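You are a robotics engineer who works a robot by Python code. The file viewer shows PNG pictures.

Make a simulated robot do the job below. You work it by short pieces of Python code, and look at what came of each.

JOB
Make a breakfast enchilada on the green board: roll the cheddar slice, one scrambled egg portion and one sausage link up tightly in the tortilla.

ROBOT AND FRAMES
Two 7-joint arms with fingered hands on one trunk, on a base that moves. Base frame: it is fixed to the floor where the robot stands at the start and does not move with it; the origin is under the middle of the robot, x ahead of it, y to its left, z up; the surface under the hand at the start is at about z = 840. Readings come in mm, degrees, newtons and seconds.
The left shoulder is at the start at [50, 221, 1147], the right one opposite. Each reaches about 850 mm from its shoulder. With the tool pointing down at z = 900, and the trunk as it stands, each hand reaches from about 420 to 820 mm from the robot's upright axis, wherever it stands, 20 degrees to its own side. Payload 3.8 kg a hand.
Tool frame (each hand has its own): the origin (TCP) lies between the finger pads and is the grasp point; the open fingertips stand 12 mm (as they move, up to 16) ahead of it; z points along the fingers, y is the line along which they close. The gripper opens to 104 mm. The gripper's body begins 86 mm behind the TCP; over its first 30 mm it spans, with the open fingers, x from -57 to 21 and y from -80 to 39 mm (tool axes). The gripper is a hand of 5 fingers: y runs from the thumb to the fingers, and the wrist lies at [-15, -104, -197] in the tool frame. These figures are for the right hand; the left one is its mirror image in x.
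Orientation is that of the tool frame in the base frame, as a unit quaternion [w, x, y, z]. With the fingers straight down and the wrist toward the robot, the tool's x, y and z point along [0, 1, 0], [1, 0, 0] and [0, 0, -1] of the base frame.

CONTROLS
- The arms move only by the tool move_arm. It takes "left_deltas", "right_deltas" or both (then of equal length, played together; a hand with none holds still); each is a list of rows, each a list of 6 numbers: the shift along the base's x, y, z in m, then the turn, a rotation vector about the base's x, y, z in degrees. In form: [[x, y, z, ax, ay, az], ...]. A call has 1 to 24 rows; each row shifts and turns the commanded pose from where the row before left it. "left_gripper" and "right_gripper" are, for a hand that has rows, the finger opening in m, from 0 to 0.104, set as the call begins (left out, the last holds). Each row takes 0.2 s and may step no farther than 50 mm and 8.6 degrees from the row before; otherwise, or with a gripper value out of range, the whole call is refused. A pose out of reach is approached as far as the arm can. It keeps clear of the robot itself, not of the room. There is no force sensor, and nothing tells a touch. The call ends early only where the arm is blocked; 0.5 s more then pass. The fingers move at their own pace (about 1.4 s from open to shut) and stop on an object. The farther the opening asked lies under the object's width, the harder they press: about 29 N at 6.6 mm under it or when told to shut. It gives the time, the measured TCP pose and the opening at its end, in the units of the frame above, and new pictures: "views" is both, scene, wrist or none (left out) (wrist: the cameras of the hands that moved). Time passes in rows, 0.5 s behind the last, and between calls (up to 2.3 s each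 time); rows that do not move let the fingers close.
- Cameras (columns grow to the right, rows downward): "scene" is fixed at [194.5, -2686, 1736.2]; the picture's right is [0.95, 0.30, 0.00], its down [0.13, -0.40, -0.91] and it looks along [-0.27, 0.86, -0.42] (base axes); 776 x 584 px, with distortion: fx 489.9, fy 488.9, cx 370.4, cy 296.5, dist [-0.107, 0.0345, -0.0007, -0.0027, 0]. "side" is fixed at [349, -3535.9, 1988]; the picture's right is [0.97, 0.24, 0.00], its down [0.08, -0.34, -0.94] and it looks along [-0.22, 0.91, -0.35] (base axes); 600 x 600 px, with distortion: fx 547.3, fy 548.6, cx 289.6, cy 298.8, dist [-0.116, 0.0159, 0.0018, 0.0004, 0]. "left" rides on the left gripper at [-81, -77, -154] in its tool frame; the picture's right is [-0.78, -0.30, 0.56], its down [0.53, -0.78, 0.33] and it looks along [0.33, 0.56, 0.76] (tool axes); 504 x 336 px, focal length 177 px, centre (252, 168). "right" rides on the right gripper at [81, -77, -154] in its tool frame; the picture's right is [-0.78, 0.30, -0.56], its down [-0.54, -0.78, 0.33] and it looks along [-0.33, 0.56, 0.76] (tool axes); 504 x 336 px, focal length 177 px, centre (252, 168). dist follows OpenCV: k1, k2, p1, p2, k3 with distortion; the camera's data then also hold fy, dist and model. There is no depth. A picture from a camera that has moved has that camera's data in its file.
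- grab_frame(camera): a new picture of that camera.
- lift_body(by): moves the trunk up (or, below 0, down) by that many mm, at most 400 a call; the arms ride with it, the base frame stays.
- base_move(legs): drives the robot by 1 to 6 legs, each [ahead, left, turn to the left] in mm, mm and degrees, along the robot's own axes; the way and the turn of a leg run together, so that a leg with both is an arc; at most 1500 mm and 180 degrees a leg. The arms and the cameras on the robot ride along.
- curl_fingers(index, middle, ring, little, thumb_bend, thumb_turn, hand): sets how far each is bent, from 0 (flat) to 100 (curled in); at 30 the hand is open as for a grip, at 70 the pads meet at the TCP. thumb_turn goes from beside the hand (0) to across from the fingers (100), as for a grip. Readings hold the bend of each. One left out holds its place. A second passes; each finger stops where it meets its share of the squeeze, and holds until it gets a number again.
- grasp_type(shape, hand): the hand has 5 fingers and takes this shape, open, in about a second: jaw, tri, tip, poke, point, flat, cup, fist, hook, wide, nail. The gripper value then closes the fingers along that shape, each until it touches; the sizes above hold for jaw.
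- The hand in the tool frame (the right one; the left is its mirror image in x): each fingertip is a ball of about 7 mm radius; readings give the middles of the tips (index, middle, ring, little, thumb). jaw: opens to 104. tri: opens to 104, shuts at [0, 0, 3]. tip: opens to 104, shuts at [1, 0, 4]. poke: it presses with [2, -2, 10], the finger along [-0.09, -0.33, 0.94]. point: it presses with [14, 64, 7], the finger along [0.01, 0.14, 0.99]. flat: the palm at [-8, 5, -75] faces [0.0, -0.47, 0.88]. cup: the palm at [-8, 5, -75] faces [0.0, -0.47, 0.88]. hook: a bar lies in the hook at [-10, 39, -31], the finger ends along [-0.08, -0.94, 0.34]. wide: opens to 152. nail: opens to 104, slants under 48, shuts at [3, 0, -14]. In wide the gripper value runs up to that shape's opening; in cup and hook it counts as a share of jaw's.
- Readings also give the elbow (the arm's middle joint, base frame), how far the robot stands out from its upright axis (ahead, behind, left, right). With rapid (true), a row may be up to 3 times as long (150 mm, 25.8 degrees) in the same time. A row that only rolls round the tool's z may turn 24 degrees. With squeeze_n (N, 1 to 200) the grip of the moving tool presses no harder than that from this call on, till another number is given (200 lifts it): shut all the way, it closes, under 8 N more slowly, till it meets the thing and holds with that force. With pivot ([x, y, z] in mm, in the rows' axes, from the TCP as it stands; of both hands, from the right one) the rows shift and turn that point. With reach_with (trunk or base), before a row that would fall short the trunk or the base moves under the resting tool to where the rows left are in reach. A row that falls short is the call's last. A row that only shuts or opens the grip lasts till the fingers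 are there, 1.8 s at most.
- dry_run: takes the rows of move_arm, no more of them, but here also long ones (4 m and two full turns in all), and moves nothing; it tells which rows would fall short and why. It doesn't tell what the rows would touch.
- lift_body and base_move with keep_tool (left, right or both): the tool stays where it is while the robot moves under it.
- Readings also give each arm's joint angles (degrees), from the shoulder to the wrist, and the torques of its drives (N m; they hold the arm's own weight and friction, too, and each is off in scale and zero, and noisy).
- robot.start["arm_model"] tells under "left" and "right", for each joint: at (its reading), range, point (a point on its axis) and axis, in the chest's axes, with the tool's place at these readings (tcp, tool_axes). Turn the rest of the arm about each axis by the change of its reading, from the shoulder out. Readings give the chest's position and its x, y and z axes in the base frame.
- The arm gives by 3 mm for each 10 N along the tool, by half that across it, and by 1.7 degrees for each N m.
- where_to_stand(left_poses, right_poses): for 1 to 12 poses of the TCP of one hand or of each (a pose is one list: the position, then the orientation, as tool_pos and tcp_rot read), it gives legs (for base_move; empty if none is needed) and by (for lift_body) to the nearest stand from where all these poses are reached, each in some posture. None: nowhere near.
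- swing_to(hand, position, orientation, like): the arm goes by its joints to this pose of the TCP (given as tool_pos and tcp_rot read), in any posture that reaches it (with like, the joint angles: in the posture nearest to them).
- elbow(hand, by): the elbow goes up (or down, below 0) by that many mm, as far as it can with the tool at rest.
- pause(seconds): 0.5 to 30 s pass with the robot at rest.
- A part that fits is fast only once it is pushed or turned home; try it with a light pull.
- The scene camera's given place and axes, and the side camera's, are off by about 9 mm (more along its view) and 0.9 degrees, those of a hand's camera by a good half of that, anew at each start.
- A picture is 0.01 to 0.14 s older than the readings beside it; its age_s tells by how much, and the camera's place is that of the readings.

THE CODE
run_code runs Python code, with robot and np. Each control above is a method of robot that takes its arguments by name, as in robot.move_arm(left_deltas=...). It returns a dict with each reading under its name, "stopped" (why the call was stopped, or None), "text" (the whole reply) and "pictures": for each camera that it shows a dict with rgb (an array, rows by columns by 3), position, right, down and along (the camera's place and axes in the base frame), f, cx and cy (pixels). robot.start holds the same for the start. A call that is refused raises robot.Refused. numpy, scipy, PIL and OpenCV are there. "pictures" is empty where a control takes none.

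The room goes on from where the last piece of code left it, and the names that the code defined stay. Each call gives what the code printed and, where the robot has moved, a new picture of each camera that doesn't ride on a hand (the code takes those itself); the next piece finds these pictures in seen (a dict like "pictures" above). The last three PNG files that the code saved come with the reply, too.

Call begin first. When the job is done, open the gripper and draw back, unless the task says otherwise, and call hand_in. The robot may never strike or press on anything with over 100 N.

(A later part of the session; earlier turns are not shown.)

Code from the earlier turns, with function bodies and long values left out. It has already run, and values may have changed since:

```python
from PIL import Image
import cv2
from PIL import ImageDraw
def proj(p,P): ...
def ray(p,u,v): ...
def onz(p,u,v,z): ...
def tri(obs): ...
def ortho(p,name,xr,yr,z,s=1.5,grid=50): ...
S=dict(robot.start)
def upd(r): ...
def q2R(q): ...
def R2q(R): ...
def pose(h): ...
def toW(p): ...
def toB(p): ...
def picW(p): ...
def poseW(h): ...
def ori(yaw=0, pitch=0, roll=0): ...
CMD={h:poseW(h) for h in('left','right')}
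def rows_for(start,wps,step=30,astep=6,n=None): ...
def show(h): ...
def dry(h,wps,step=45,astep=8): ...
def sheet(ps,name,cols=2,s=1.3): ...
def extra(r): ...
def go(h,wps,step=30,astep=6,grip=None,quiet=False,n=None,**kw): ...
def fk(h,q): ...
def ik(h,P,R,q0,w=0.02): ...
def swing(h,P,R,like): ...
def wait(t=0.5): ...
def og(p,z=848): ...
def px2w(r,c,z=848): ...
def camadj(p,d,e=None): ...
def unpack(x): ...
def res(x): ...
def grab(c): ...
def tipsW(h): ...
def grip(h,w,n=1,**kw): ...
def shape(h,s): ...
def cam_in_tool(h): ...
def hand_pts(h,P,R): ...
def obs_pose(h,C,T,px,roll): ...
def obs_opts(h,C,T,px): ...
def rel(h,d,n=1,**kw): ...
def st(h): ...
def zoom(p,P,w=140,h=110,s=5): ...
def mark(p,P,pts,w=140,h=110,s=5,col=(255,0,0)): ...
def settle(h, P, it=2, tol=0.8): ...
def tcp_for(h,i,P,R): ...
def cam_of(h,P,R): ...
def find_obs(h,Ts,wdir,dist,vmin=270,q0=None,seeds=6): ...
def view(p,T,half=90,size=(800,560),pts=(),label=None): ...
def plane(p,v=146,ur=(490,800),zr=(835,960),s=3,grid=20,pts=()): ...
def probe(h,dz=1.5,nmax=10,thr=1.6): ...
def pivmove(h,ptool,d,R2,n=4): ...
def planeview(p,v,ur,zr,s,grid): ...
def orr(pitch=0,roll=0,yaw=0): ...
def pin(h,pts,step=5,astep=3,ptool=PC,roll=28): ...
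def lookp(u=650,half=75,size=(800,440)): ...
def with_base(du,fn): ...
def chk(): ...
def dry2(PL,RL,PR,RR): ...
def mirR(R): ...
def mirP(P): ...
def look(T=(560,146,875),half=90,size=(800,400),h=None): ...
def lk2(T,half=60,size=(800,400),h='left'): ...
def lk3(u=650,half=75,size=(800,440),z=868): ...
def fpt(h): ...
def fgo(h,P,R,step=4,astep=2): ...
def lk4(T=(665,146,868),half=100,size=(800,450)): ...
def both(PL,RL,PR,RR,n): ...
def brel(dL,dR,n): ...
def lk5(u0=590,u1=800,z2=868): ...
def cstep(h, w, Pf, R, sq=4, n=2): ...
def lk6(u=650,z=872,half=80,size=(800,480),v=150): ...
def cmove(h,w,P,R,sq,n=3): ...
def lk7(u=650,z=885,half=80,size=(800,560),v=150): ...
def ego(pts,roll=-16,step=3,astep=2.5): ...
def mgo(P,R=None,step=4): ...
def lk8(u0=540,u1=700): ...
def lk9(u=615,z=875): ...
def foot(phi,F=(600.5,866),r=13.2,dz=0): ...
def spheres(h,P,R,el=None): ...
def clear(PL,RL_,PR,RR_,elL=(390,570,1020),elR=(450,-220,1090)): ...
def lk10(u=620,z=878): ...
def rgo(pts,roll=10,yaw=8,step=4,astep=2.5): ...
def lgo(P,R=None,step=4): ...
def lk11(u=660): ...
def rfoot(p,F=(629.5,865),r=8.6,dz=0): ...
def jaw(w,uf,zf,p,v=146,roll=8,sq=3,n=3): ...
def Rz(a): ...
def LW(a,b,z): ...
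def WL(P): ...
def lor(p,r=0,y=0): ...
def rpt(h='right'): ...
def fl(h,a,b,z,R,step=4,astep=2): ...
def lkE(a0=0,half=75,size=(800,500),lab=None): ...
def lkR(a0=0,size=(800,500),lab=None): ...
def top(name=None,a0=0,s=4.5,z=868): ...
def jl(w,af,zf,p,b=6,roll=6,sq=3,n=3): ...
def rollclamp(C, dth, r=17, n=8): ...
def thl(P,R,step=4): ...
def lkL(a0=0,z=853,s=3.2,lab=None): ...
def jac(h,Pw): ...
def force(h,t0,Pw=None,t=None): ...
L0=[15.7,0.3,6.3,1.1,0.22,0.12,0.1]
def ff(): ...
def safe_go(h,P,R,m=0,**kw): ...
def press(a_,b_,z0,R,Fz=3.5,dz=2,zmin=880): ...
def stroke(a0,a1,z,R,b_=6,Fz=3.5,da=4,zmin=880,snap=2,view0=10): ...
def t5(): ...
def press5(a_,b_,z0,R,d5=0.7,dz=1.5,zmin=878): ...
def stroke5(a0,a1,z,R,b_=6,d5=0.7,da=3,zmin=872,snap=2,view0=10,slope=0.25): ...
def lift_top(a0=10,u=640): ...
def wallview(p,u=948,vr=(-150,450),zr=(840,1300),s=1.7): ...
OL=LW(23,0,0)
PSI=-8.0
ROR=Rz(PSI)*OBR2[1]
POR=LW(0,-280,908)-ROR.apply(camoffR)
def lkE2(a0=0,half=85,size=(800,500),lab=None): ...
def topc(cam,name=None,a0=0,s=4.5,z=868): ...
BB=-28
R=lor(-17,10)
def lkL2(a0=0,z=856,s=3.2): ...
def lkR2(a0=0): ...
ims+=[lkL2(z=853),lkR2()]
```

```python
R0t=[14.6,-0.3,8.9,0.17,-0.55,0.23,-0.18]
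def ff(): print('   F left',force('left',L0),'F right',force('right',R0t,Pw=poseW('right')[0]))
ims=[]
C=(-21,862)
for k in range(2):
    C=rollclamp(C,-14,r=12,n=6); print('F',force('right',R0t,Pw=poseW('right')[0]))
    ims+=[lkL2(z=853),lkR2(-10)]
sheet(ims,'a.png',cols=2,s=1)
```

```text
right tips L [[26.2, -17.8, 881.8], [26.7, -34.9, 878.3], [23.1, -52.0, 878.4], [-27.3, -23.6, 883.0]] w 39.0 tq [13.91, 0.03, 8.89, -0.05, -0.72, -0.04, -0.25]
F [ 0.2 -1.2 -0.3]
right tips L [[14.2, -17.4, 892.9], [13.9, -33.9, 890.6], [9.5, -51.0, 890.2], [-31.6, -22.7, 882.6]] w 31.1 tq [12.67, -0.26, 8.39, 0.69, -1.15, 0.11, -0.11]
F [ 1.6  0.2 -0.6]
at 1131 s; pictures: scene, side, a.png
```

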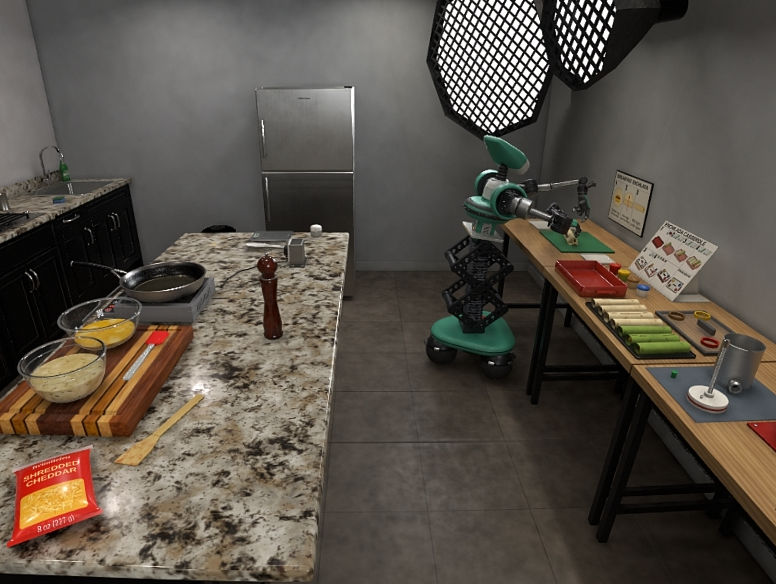

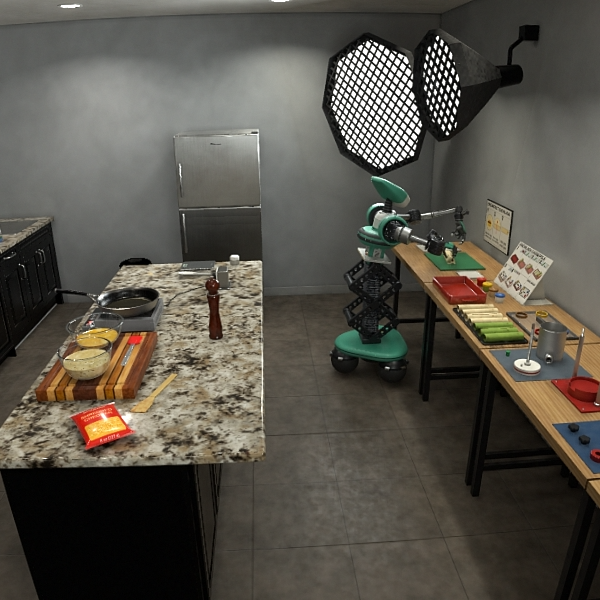

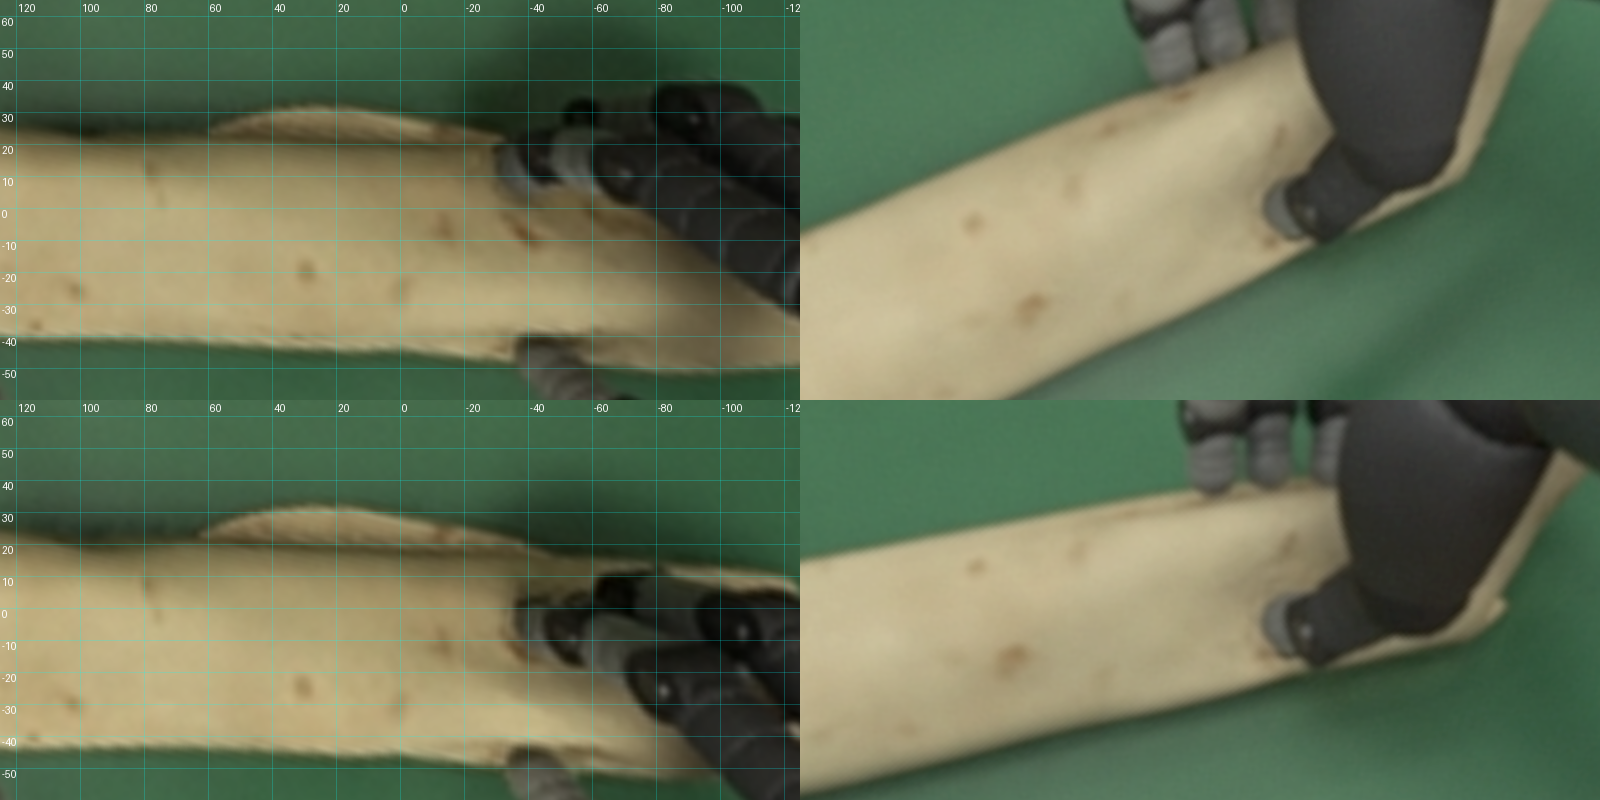

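```python
jl(60,16,897,-5,b=BB,roll=4,sq=3,n=8)
Rt=lor(-5,4)
fl('right',14,-14,903,Rt,step=6)
b5=t5(); print('base',b5)
zc=press5(14,-14,893,Rt,d5=0.7)
ims=[lkL2(z=853),lkR2(-10)]
for a_ in (10,6,2,-2,-6):
    zc+=0.3
    fl('right',a_,-14,zc,Rt,step=2); e=t5()-b5; zc+=float(np.clip((e-0.8)*4,-2,2))
ims+=[lkL2(z=853),lkR2(-10)]
sheet(ims,'a.png',cols=2,s=1)
```

```text
right tips L [[14.4, -18.1, 899.9], [15.1, -33.8, 898.0], [16.2, -51.7, 900.8], [-59.8, -23.9, 907.3]] w 60.5 tq [14.16, 0.45, 8.85, 0.21, -0.79, 0.1, -0.16]
right tips L [[14.2, -3.8, 904.4], [14.8, -19.5, 902.5], [15.7, -37.5, 905.3], [-60.0, -9.1, 911.7]] w 60.5 tq [13.86, 0.31, 9.02, 0.24, -0.83, 0.11, -0.17]
base -0.83
z 884.0 d5 0.87
right tips L [[16.4, -5.9, 889.1], [18.2, -21.5, 887.6], [17.9, -39.6, 890.0], [-58.0, -11.3, 895.9]] w 61.5 tq [11.57, -0.67, 6.53, 0.31, 0.04, -0.02, -0.17]
right tips L [[10.7, -4.6, 890.1], [10.6, -20.3, 889.2], [12.2, -38.2, 890.9], [-63.6, -10.0, 896.8]] w 60.7 tq [11.5, -0.63, 6.24, 0.32, 0.24, -0.05, -0.2]
right tips L [[8.7, -5.7, 890.9], [9.1, -21.2, 888.8], [10.2, -39.4, 891.8], [-65.6, -11.2, 897.3]] w 60.9 tq [10.77, -0.34, 6.12, 0.31, 0.37, -0.25, -0.14]
right tips L [[3.0, -5.3, 891.9], [3.5, -20.7, 889.8], [4.7, -38.9, 892.8], [-71.2, -10.9, 898.8]] w 60.5 tq [11.98, 0.17, 7.2, -0.14, -0.12, -0.2, -0.22]
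right tips L [[-0.8, -4.3, 892.4], [-0.4, -19.8, 890.3], [0.7, -37.9, 893.3], [-75.1, -9.8, 899.1]] w 60.8 tq [11.56, -0.74, 6.7, -0.08, -0.12, -0.17, -0.19]
right tips L [[-4.3, -3.7, 892.9], [-2.3, -19.9, 892.1], [-2.7, -37.4, 893.8], [-78.6, -9.2, 899.7]] w 61.5 tq [11.68, 0.13, 6.75, 0.33, -0.14, -0.19, -0.2]
at 1143 s; pictures: scene, side, a.png
```

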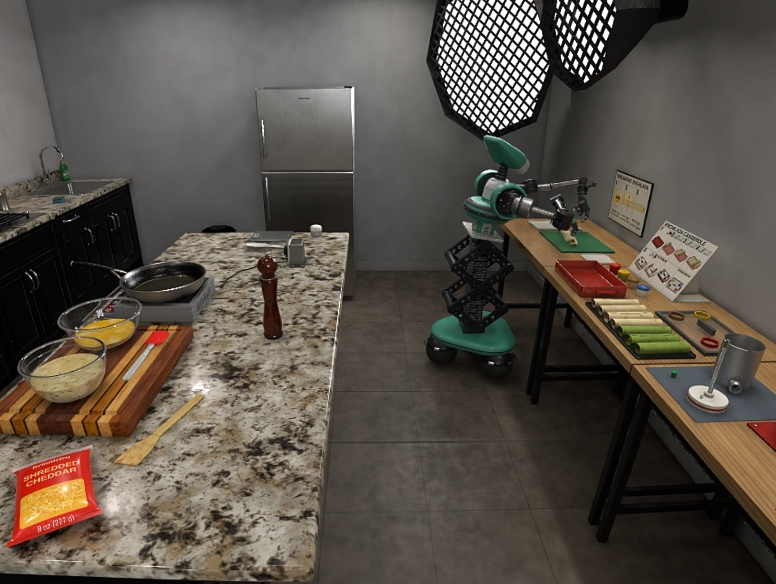

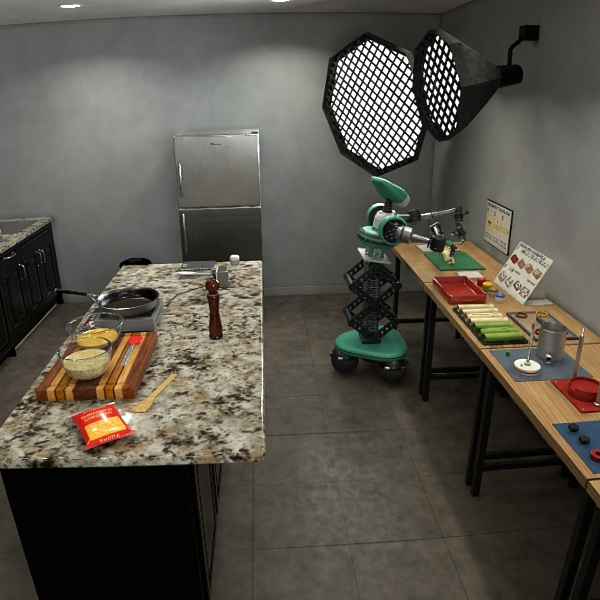

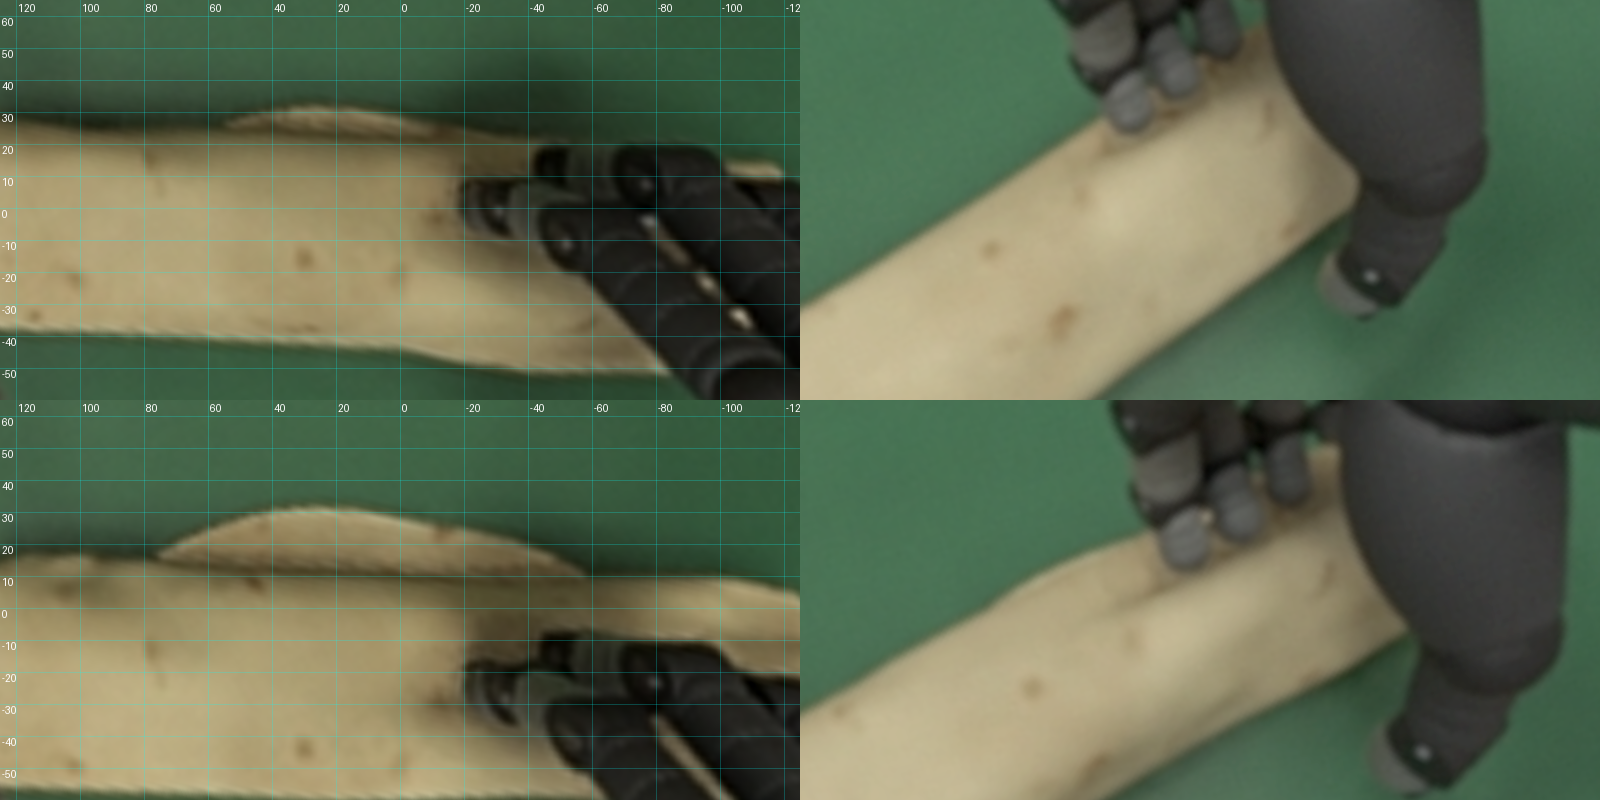

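```python
fl('right',-5,-14,904,Rt,step=4)
grip('right',80,n=3)
Rb=lor(-3,11)
fl('right',30,BB,903,Rb,step=10,astep=3)
fl('right',30,BB,866,Rb,step=6)
fl('right',20,BB,863.5,Rb,step=2)
R0t=list(S['right_joint torques'])
grip('left',70,n=2)
sheet([lkL2(z=853),lkR2(-10)],'a.png',cols=2,s=1)
Rp=lor(-38,-8)
for P in ((38,16,895),(24,11,859)): print(clear(LW(*P)-Rp.apply(fpt('left')),Rp,*CMD['right']))
dry('left',[(LW(50,45,900)-Rp.apply(fpt('left')),Rp),(LW(24,11,859)-Rp.apply(fpt('left')),Rp)])
```

```text
right tips L [[-4.8, -3.9, 905.2], [-4.0, -20.7, 903.3], [-3.2, -37.6, 906.1], [-79.0, -9.5, 912.5]] w 60.2 tq [14.09, -0.7, 8.86, -0.37, -0.76, -0.1, -0.21]
right tips L [[32.1, -18.5, 905.5], [32.4, -35.7, 901.8], [33.2, -53.2, 901.2], [-62.9, -24.8, 910.6]] w 81.8 tq [14.17, 0.6, 8.97, 0.07, -0.83, 0.08, -0.15]
right tips L [[30.0, -16.8, 865.7], [30.2, -34.0, 862.0], [31.1, -51.5, 861.5], [-65.0, -23.1, 870.6]] w 81.8 tq [13.35, -0.15, 8.83, 0.28, -0.97, 0.19, -0.14]
right tips L [[22.9, -19.3, 866.3], [23.1, -36.5, 862.6], [24.0, -54.0, 862.1], [-72.1, -25.5, 871.2]] w 81.8 tq [12.8, 0.52, 8.42, 0.84, -0.76, 0.02, -0.15]
(np.float64(31.2), 'thumb', 'body')
(np.float64(18.1), 'thumb', 'body')
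every row is in reach
left fingertips at the last pose, as now bent (base frame): [[585.0, 344.0, 862.0], [582.0, 360.0, 859.0], [574.0, 384.0, 935.0], [574.0, 396.0, 939.0], [519.0, 342.0, 913.0]]
at 1151 s; pictures: scene, side, a.png
```

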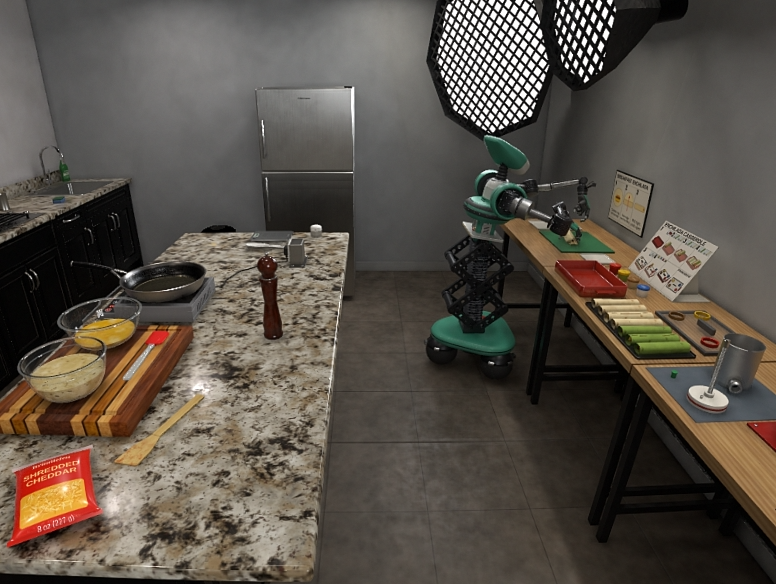

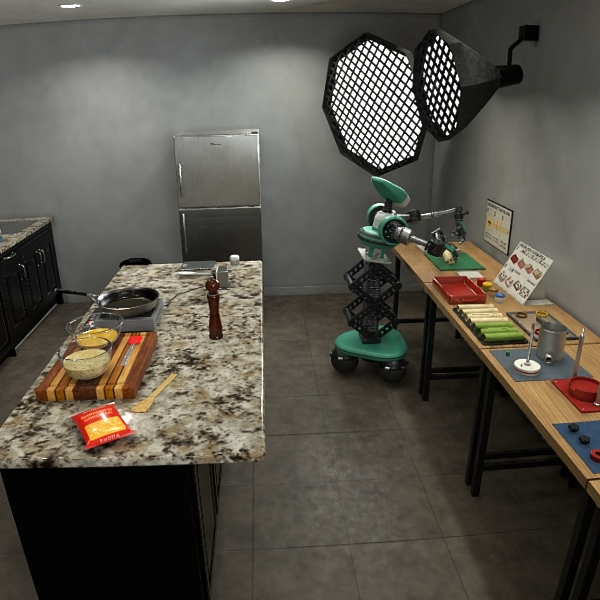

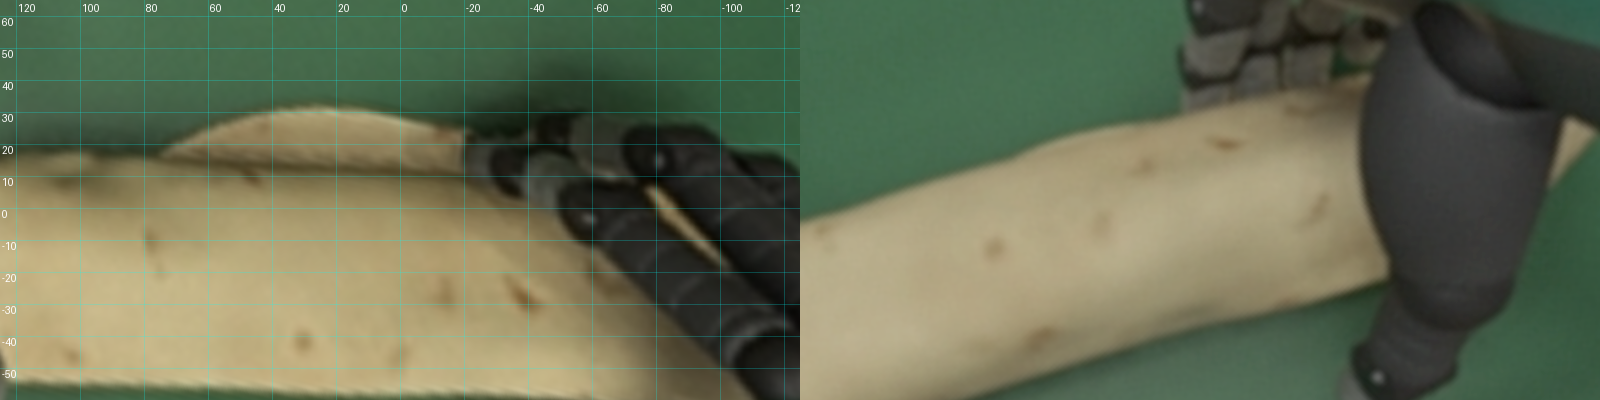

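```python
def lfl(a,b,z,R,step=4):
    safe_go('left',LW(a,b,z)-R.apply(fpt('left')),R,step=step); return WL(tipsW('left')[:2].mean(0))
lfl(55,50,905,Rp,step=25)
t=lfl(34,16,885,Rp,step=10); print(np.round(t,1))
t=lfl(28,12,870,Rp,step=4); e=t-np.array([28,12,870]); print(np.round(t,1))
L0=list(S['left_joint torques'])
ca,cb=25-e[0],11-e[1]
t=lfl(ca,cb,864-e[2],Rp,step=2); print(np.round(t,1))
ca-=t[0]-25
z=862-e[2]
for k in range(6):
    t=lfl(ca,cb,z,Rp,step=2); F=force('left',L0); print(round(z,1),np.round(t,1),F)
    if -F[2]>5.5: break
    z-=1.6
rpt('left')
sheet([lkL2(z=853),lkR2(-10)],'a.png',cols=2,s=1)
```

```text
[ 36.5  19.3 888. ]
[ 29.9  15.4 869.8]
[ 24.5  10.1 866.4]
862.2 [ 25.8  11.1 864.2] [-0.3 -0.1  0. ]
860.6 [ 24.6   9.8 861.5] [-0.2 -0.4 -1.2]
859.0 [ 24.   11.5 860.5] [-0.7 -0.  -2.5]
857.4 [ 25.6  11.5 859.9] [-1.2  0.1 -5.3]
855.8 [ 25.    9.8 859.4] [-0.8 -0.1 -7.7]
left tips L [[26.7, 0.9, 860.4], [23.4, 18.6, 858.4], [19.8, 43.9, 931.8], [-41.4, 11.3, 911.3]] w 69.9 tq [11.46, -0.17, 3.47, 1.47, 0.04, -0.19, 0.07]
at 1160 s; pictures: scene, side, a.png
```

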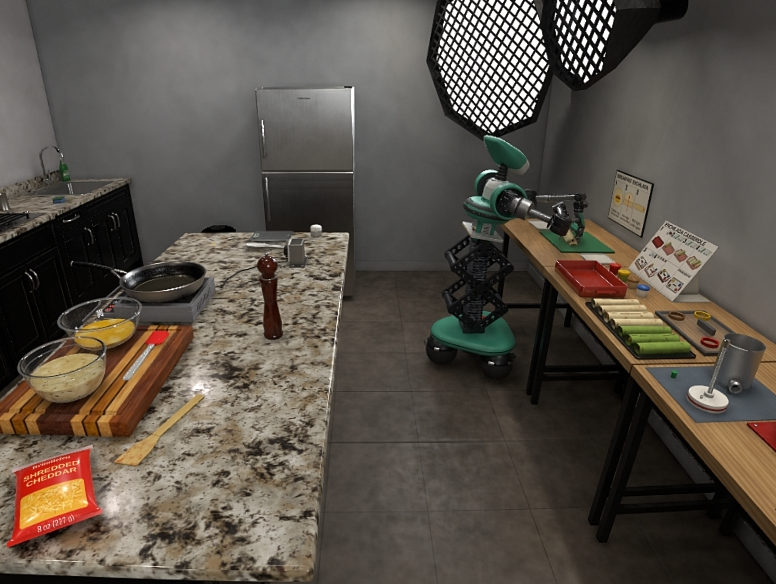

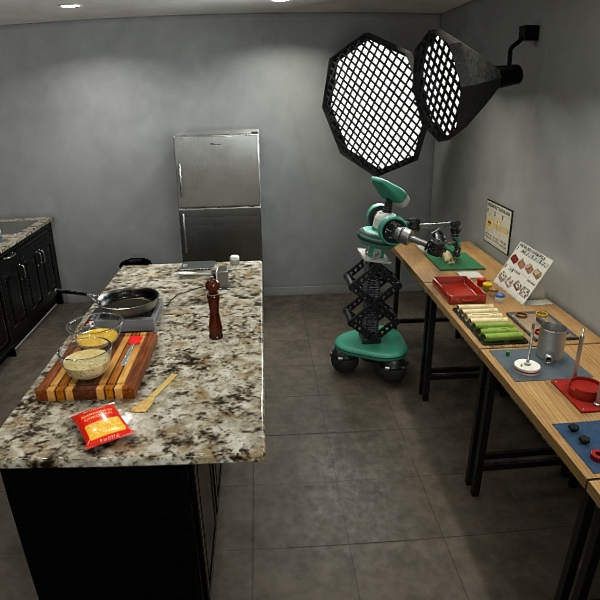

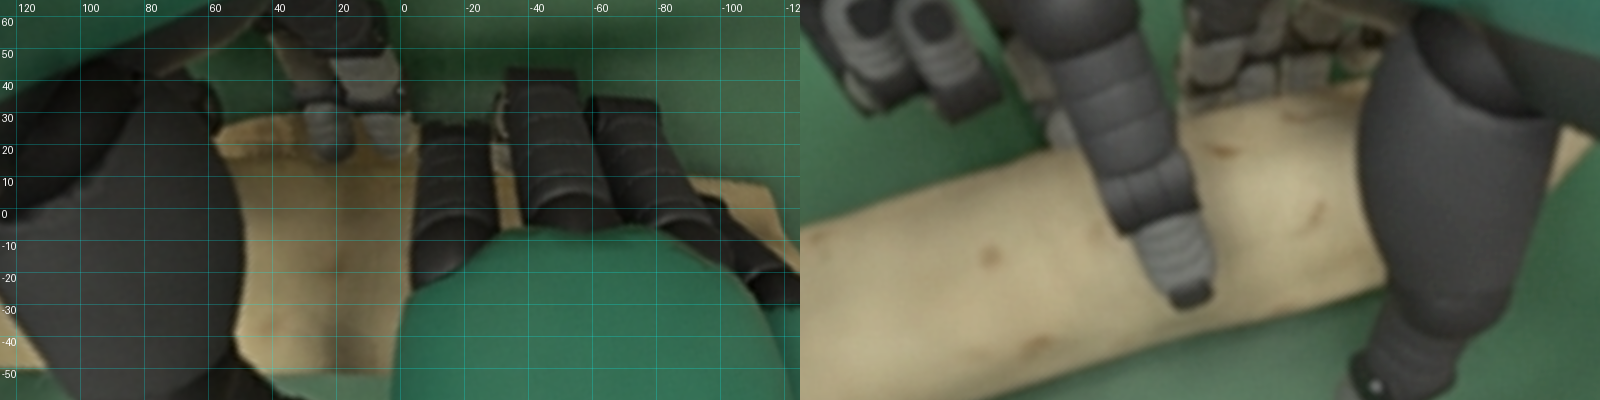

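```python
ims=[]
def Tl(): 
    F=force('left',L0); return round(float(Rz(-PSI).apply(F)[0]),1)
T00=Tl(); print('T0',T00)
for k,a_ in enumerate((16,12,8,4)):
    fl('right',a_,BB+1,863.5,Rb,step=2); print('   T',Tl(),'Fr',force('right',R0t))
    if k%2==1: ims+=[lkL2(z=853),lkR2(-20)]
sheet(ims,'a.png',cols=2,s=1)
```

```text
T0 -0.8
right tips L [[17.8, -17.7, 865.3], [16.6, -34.4, 862.7], [17.4, -51.9, 862.0], [-78.7, -23.4, 871.1]] w 82.2 tq [12.65, -0.61, 8.32, 1.07, -0.71, 0.06, -0.16]
   T -0.4 Fr [-0.4  0.4  0. ]
right tips L [[11.0, -17.4, 868.0], [11.5, -35.3, 865.0], [12.3, -52.8, 864.4], [-83.8, -24.3, 873.4]] w 80.9 tq [13.27, -0.4, 8.69, 1.07, -0.56, 0.07, -0.13]
   T 0.5 Fr [-1.2  0.2  1. ]
right tips L [[6.9, -17.2, 867.0], [7.4, -35.1, 864.0], [8.2, -52.6, 863.4], [-87.9, -24.2, 872.4]] w 82.8 tq [12.88, 0.18, 8.62, 1.07, -0.46, 0.01, -0.21]
   T 1.0 Fr [-1.6 -0.1  0.7]
right tips L [[3.7, -16.0, 865.3], [4.2, -33.9, 862.3], [5.0, -51.4, 861.6], [-91.1, -22.9, 870.7]] w 81.7 tq [11.97, 0.14, 7.82, 1.17, -0.5, 0.04, -0.17]
   T 1.3 Fr [-0.7  0.4 -1. ]
at 1164 s; pictures: scene, side, a.png
```

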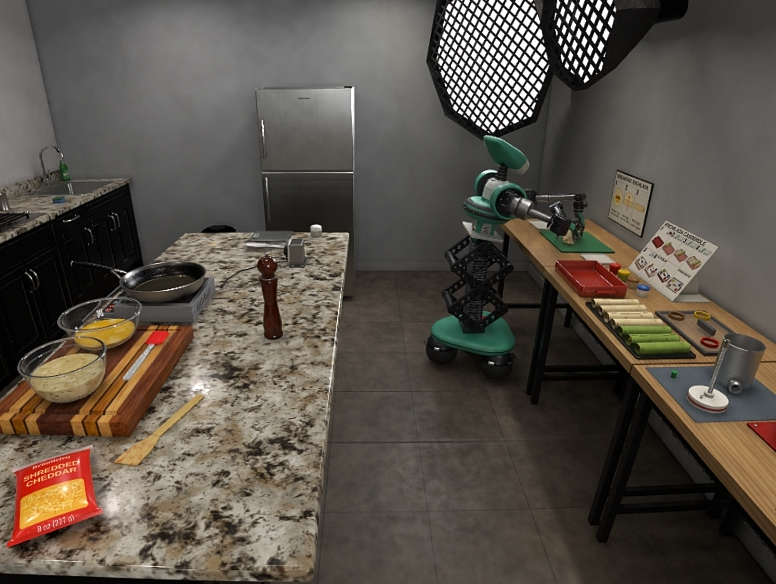

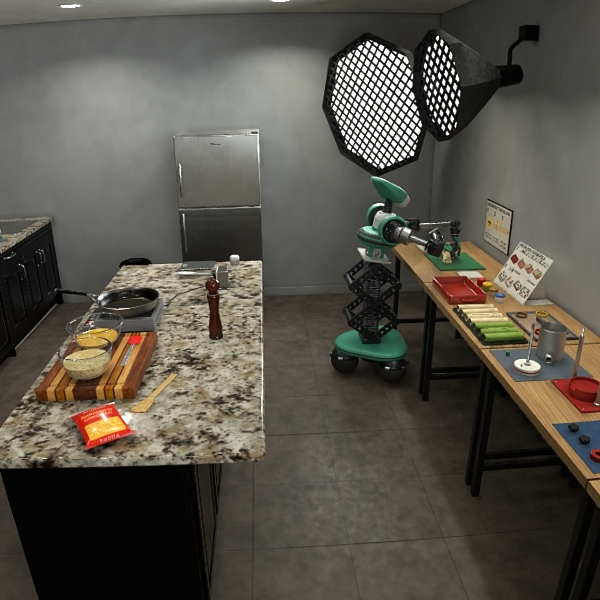

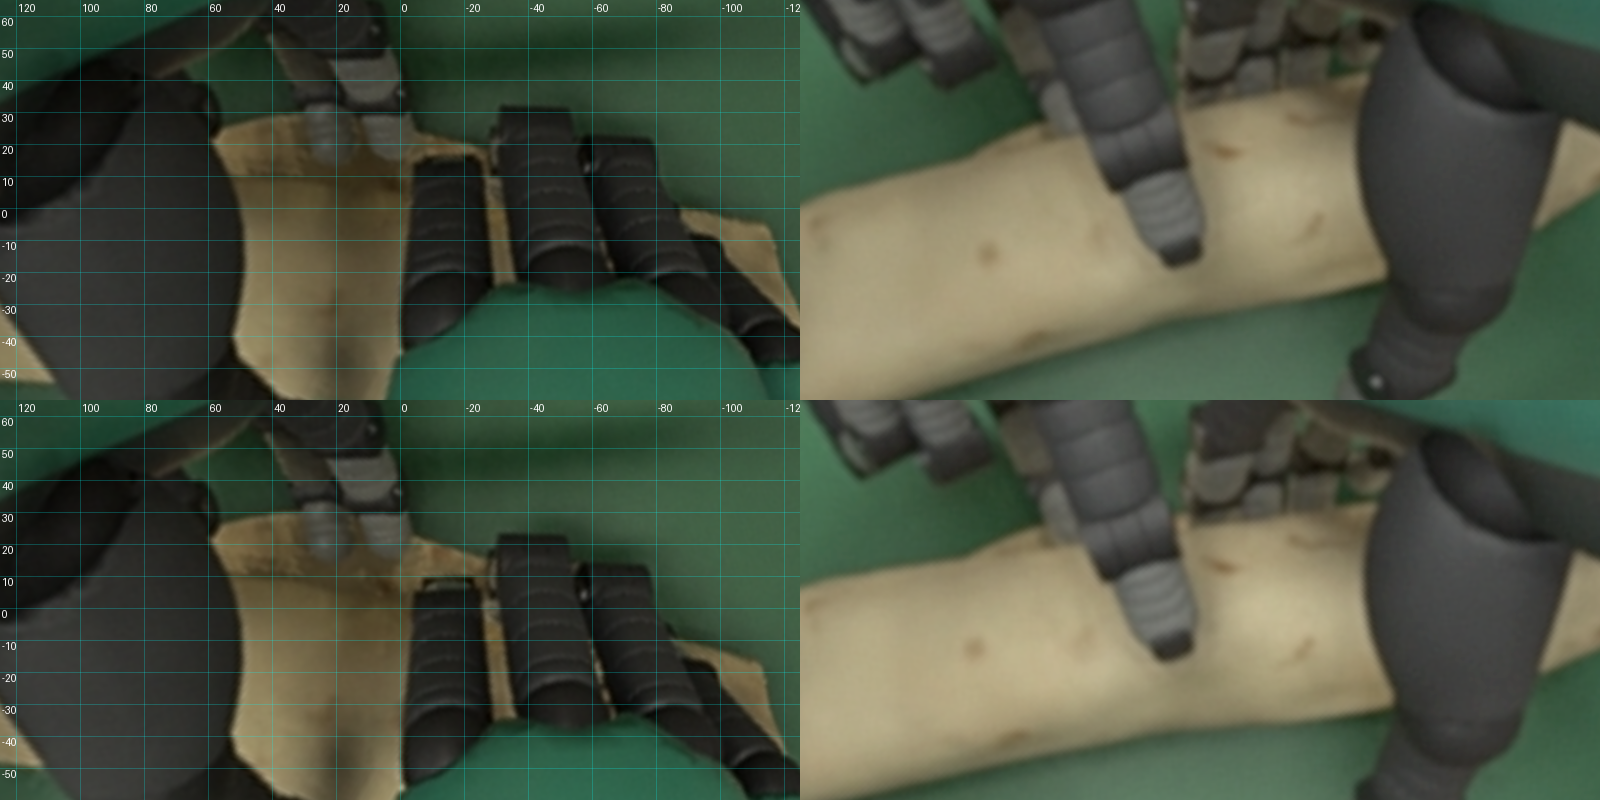

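```python
fl('right',6,BB+1,863.5,Rb,step=2)
t=lfl(ca,cb,z+8,Rp,step=3); print(np.round(t,1))
sheet([lkL2(z=853),lkR2(-20)],'b.png',cols=2,s=1)
Rp2=lor(-38,-6,-5)
ca2,cb2=ca-(t[0]-18.5),cb-(t[1]-7)
t=lfl(ca2,cb2,z+7,Rp2,step=3); print(np.round(t,1))
ca2-=(t[0]-18.5)*0.7
for zz in (z+3.5,z+1.5,z,z-1.5,z-3):
    t=lfl(ca2,cb2,zz,Rp2,step=2); F=force('left',L0); print(round(zz,1),np.round(t,1),F)
    if -F[2]>7.5: break
rpt('left'); rpt()
sheet([lkL2(z=853),lkR2(-20)],'a.png',cols=2,s=1)
```

```text
right tips L [[4.5, -17.1, 865.3], [5.0, -34.9, 862.3], [5.8, -52.4, 861.7], [-90.3, -24.0, 870.7]] w 81.6 tq [13.12, -0.56, 8.5, 0.78, -0.57, 0.15, -0.22]
[ 25.8  10.  864.7]
[ 15.3   8.8 865.5]
859.3 [ 18.    6.8 862.5] [ 0.5 -0.2 -1. ]
857.3 [ 19.8   6.6 861.6] [ 0.5 -0.2 -5.5]
855.8 [ 18.7   6.8 861. ] [ 1.7 -0.2 -8. ]
left tips L [[19.8, -1.2, 861.6], [17.7, 14.9, 860.4], [16.6, 42.2, 931.2], [-47.4, 14.8, 911.4]] w 67.5 tq [12.23, 0.79, 3.68, 0.69, -0.38, 0.24, 0.14]
right tips L [[5.5, -17.3, 865.3], [5.6, -33.8, 862.5], [6.5, -51.3, 862.0], [-89.6, -22.9, 871.1]] w 81.8 tq [12.95, 0.12, 8.54, 0.84, -0.69, 0.03, -0.19]
at 1170 s; pictures: scene, side, b.png, a.png
```

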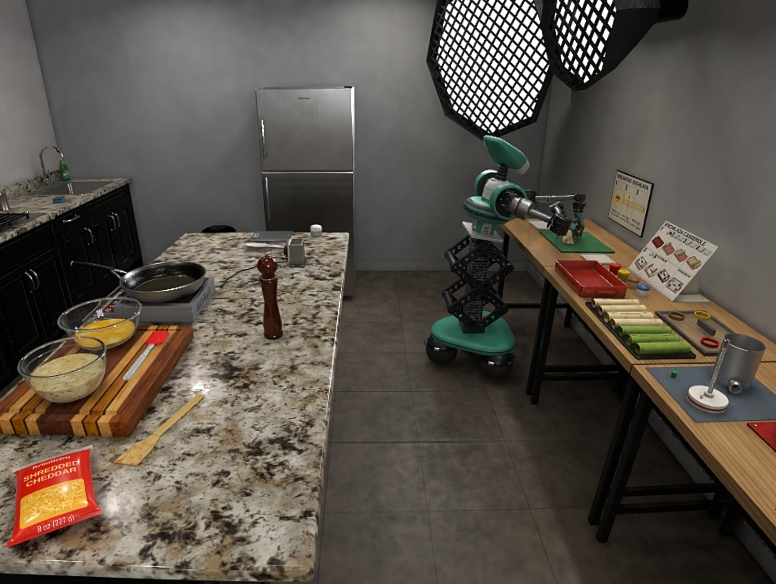

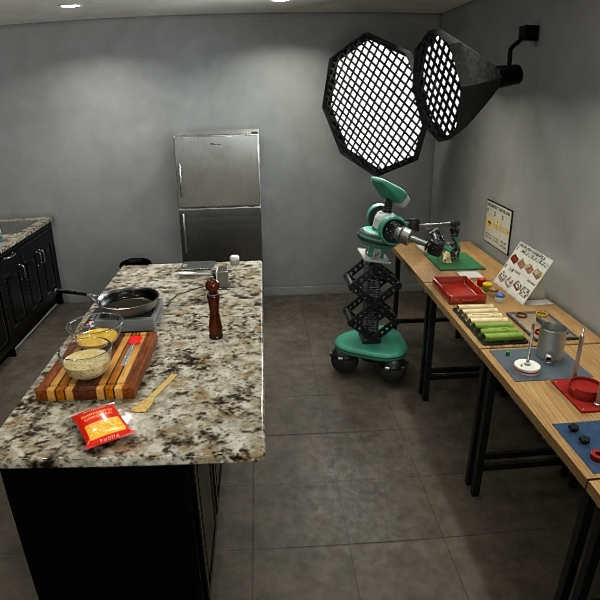

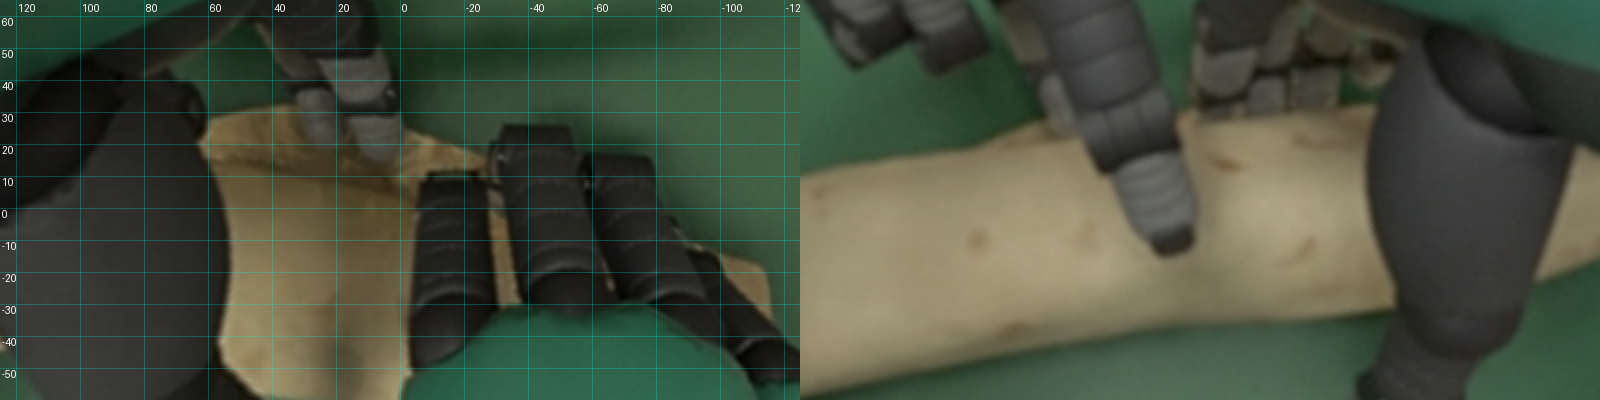

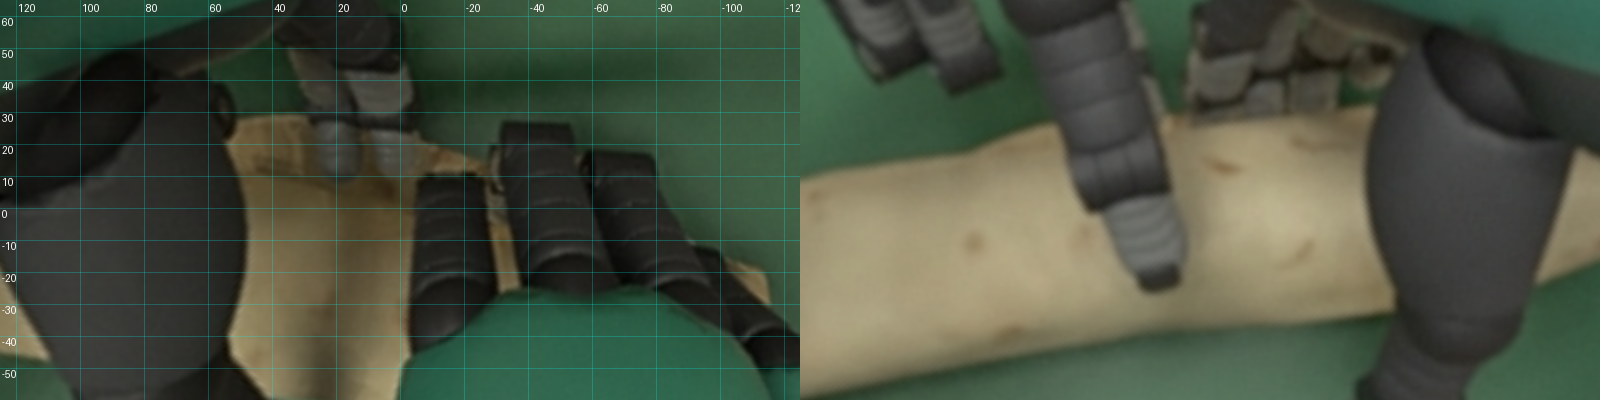

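```python
rpt('left'); rpt('right')
```

```text
left tips L [[19.8, -1.2, 861.6], [17.7, 14.9, 860.4], [16.6, 42.2, 931.2], [-47.4, 14.8, 911.4]] w 67.5 tq [12.23, 0.79, 3.68, 0.69, -0.38, 0.24, 0.14]
right tips L [[5.5, -17.3, 865.3], [5.6, -33.8, 862.5], [6.5, -51.3, 862.0], [-89.6, -22.9, 871.1]] w 81.8 tq [12.95, 0.12, 8.54, 0.84, -0.69, 0.03, -0.19]
at 1170 s; pictures: none, as the robot has not moved
```

```python
a=grab('left'); b=grab('right')
I1=topc('right',None,0)
sheet([a,b],'/tmp/a.png',cols=2,s=1.6)
I1.save('/tmp/b.png')
sheet([view(b,LW(-10,0,868),110,(800,500)),view(a,LW(-10,0,868),110,(800,500))],'/tmp/c.png',cols=2,s=1)
print(Tl())
```

```text
[(130.0, -34.0, 33.1, 67.1), (105.0, -36.7, 26.7, 63.3), (80.0, -39.6, 23.1, 62.7), (55.0, -43.6, 18.7, 62.2), (30.0, -48.2, 20.4, 68.7), (5.0, -54.0, -14.9, 39.1), (-20.0, -59.8, 28.4, 88.2), (-45.0, -49.8, -2.9, 46.9), (-95.0, -59.8, -57.8, 2.0), (-120.0, -59.8, -48.0, 11.8)]
cam L [-113.   29. 1050.]
1.7
at 1170 s; pictures: a.png, b.png, c.png
```

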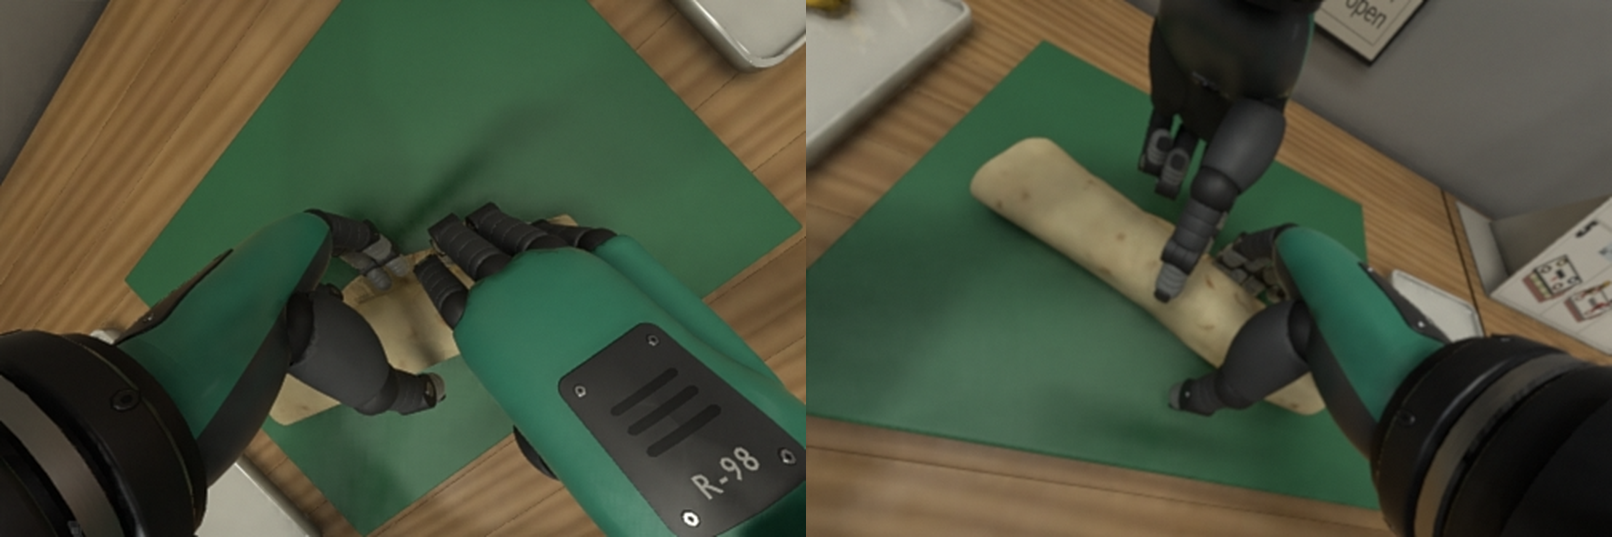

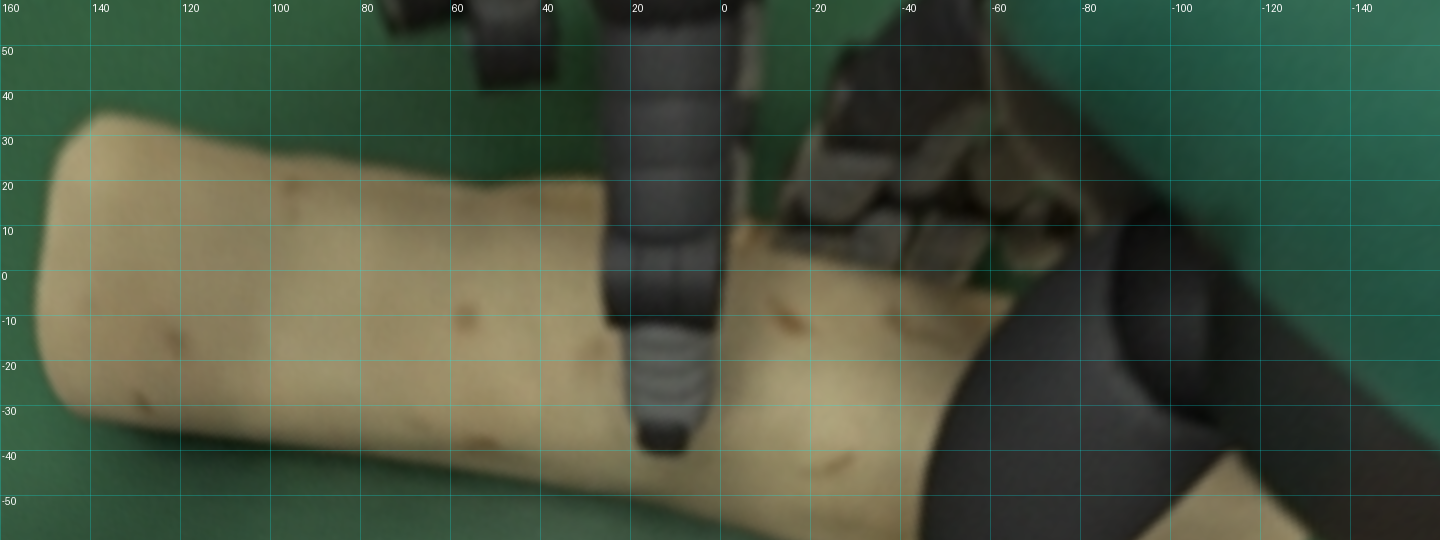

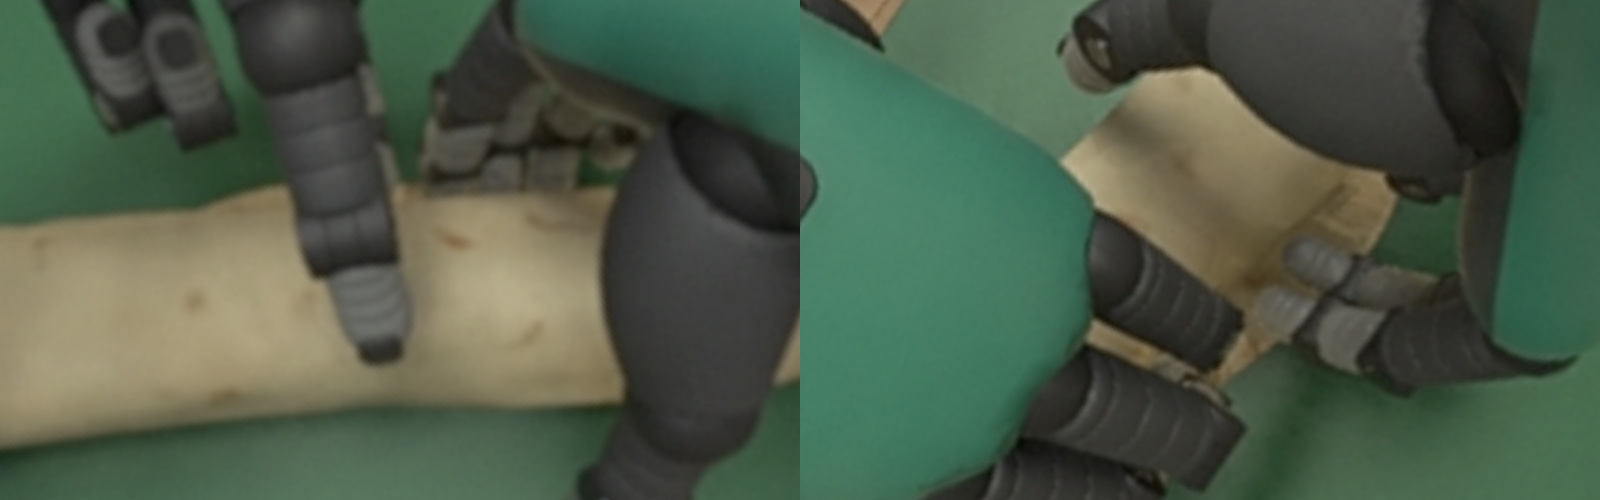

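```python
ims=[]
for a_ in (2,-2):
    fl('right',a_,BB+1,863.5,Rb)
    print(a_,'T',Tl(), np.round(WL(tipsW('left')[:2]),1).tolist())
    ims.append(topc('right',None,-10))
sheet(ims,'/tmp/b.png',cols=1,s=1)
a=grab('left'); b=grab('right')
sheet([view(b,LW(-10,0,868),110,(800,500)),view(a,LW(-10,0,868),110,(800,500))],'/tmp/c.png',cols=2,s=1)
```

```text
right tips L [[2.0, -16.7, 865.2], [0.7, -33.5, 862.7], [1.6, -51.1, 862.1], [-94.5, -22.6, 870.9]] w 81.4 tq [12.34, -0.14, 8.32, 0.94, -0.47, 0.17, -0.23]
2 T 3.3 [[19.9, -3.3, 862.0], [19.4, 15.7, 861.2]]
[(130.0, -33.3, 35.3, 68.7), (105.0, -36.2, 29.1, 65.3), (80.0, -39.8, 24.7, 64.4), (55.0, -43.6, 19.3, 62.9), (30.0, -48.0, 21.3, 69.3), (5.0, -54.9, -11.8, 43.1), (-20.0, -63.6, 28.4, 92.0), (-45.0, -44.7, -6.7, 38.0), (-70.0, -1.8, 0.0, 1.8), (-95.0, -69.8, -59.1, 10.7), (-120.0, -69.8, -52.4, 17.3)]
cam L [-115.   31. 1050.]
right tips L [[-1.1, -17.5, 867.7], [-2.3, -34.3, 865.1], [-1.5, -51.9, 864.5], [-97.6, -23.4, 873.5]] w 82.0 tq [11.74, 0.13, 7.87, 1.52, -0.49, 0.06, -0.18]
-2 T 4.1 [[20.2, -3.1, 860.7], [19.7, 14.7, 860.4]]
[(130.0, -32.9, 38.9, 71.8), (105.0, -36.2, 32.0, 68.2), (80.0, -40.2, 26.0, 66.2), (55.0, -44.7, 19.3, 64.0), (30.0, -50.7, 21.1, 71.8), (5.0, -57.8, 7.6, 65.3), (-20.0, -66.9, 23.1, 90.0), (-45.0, -58.7, -10.2, 48.4), (-70.0, -5.1, -3.6, 1.6), (-95.0, -69.8, -64.7, 5.1), (-120.0, -69.8, -60.9, 8.9)]
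cam L [-120.   29. 1052.]
at 1172 s; pictures: scene, side, b.png, c.png
```

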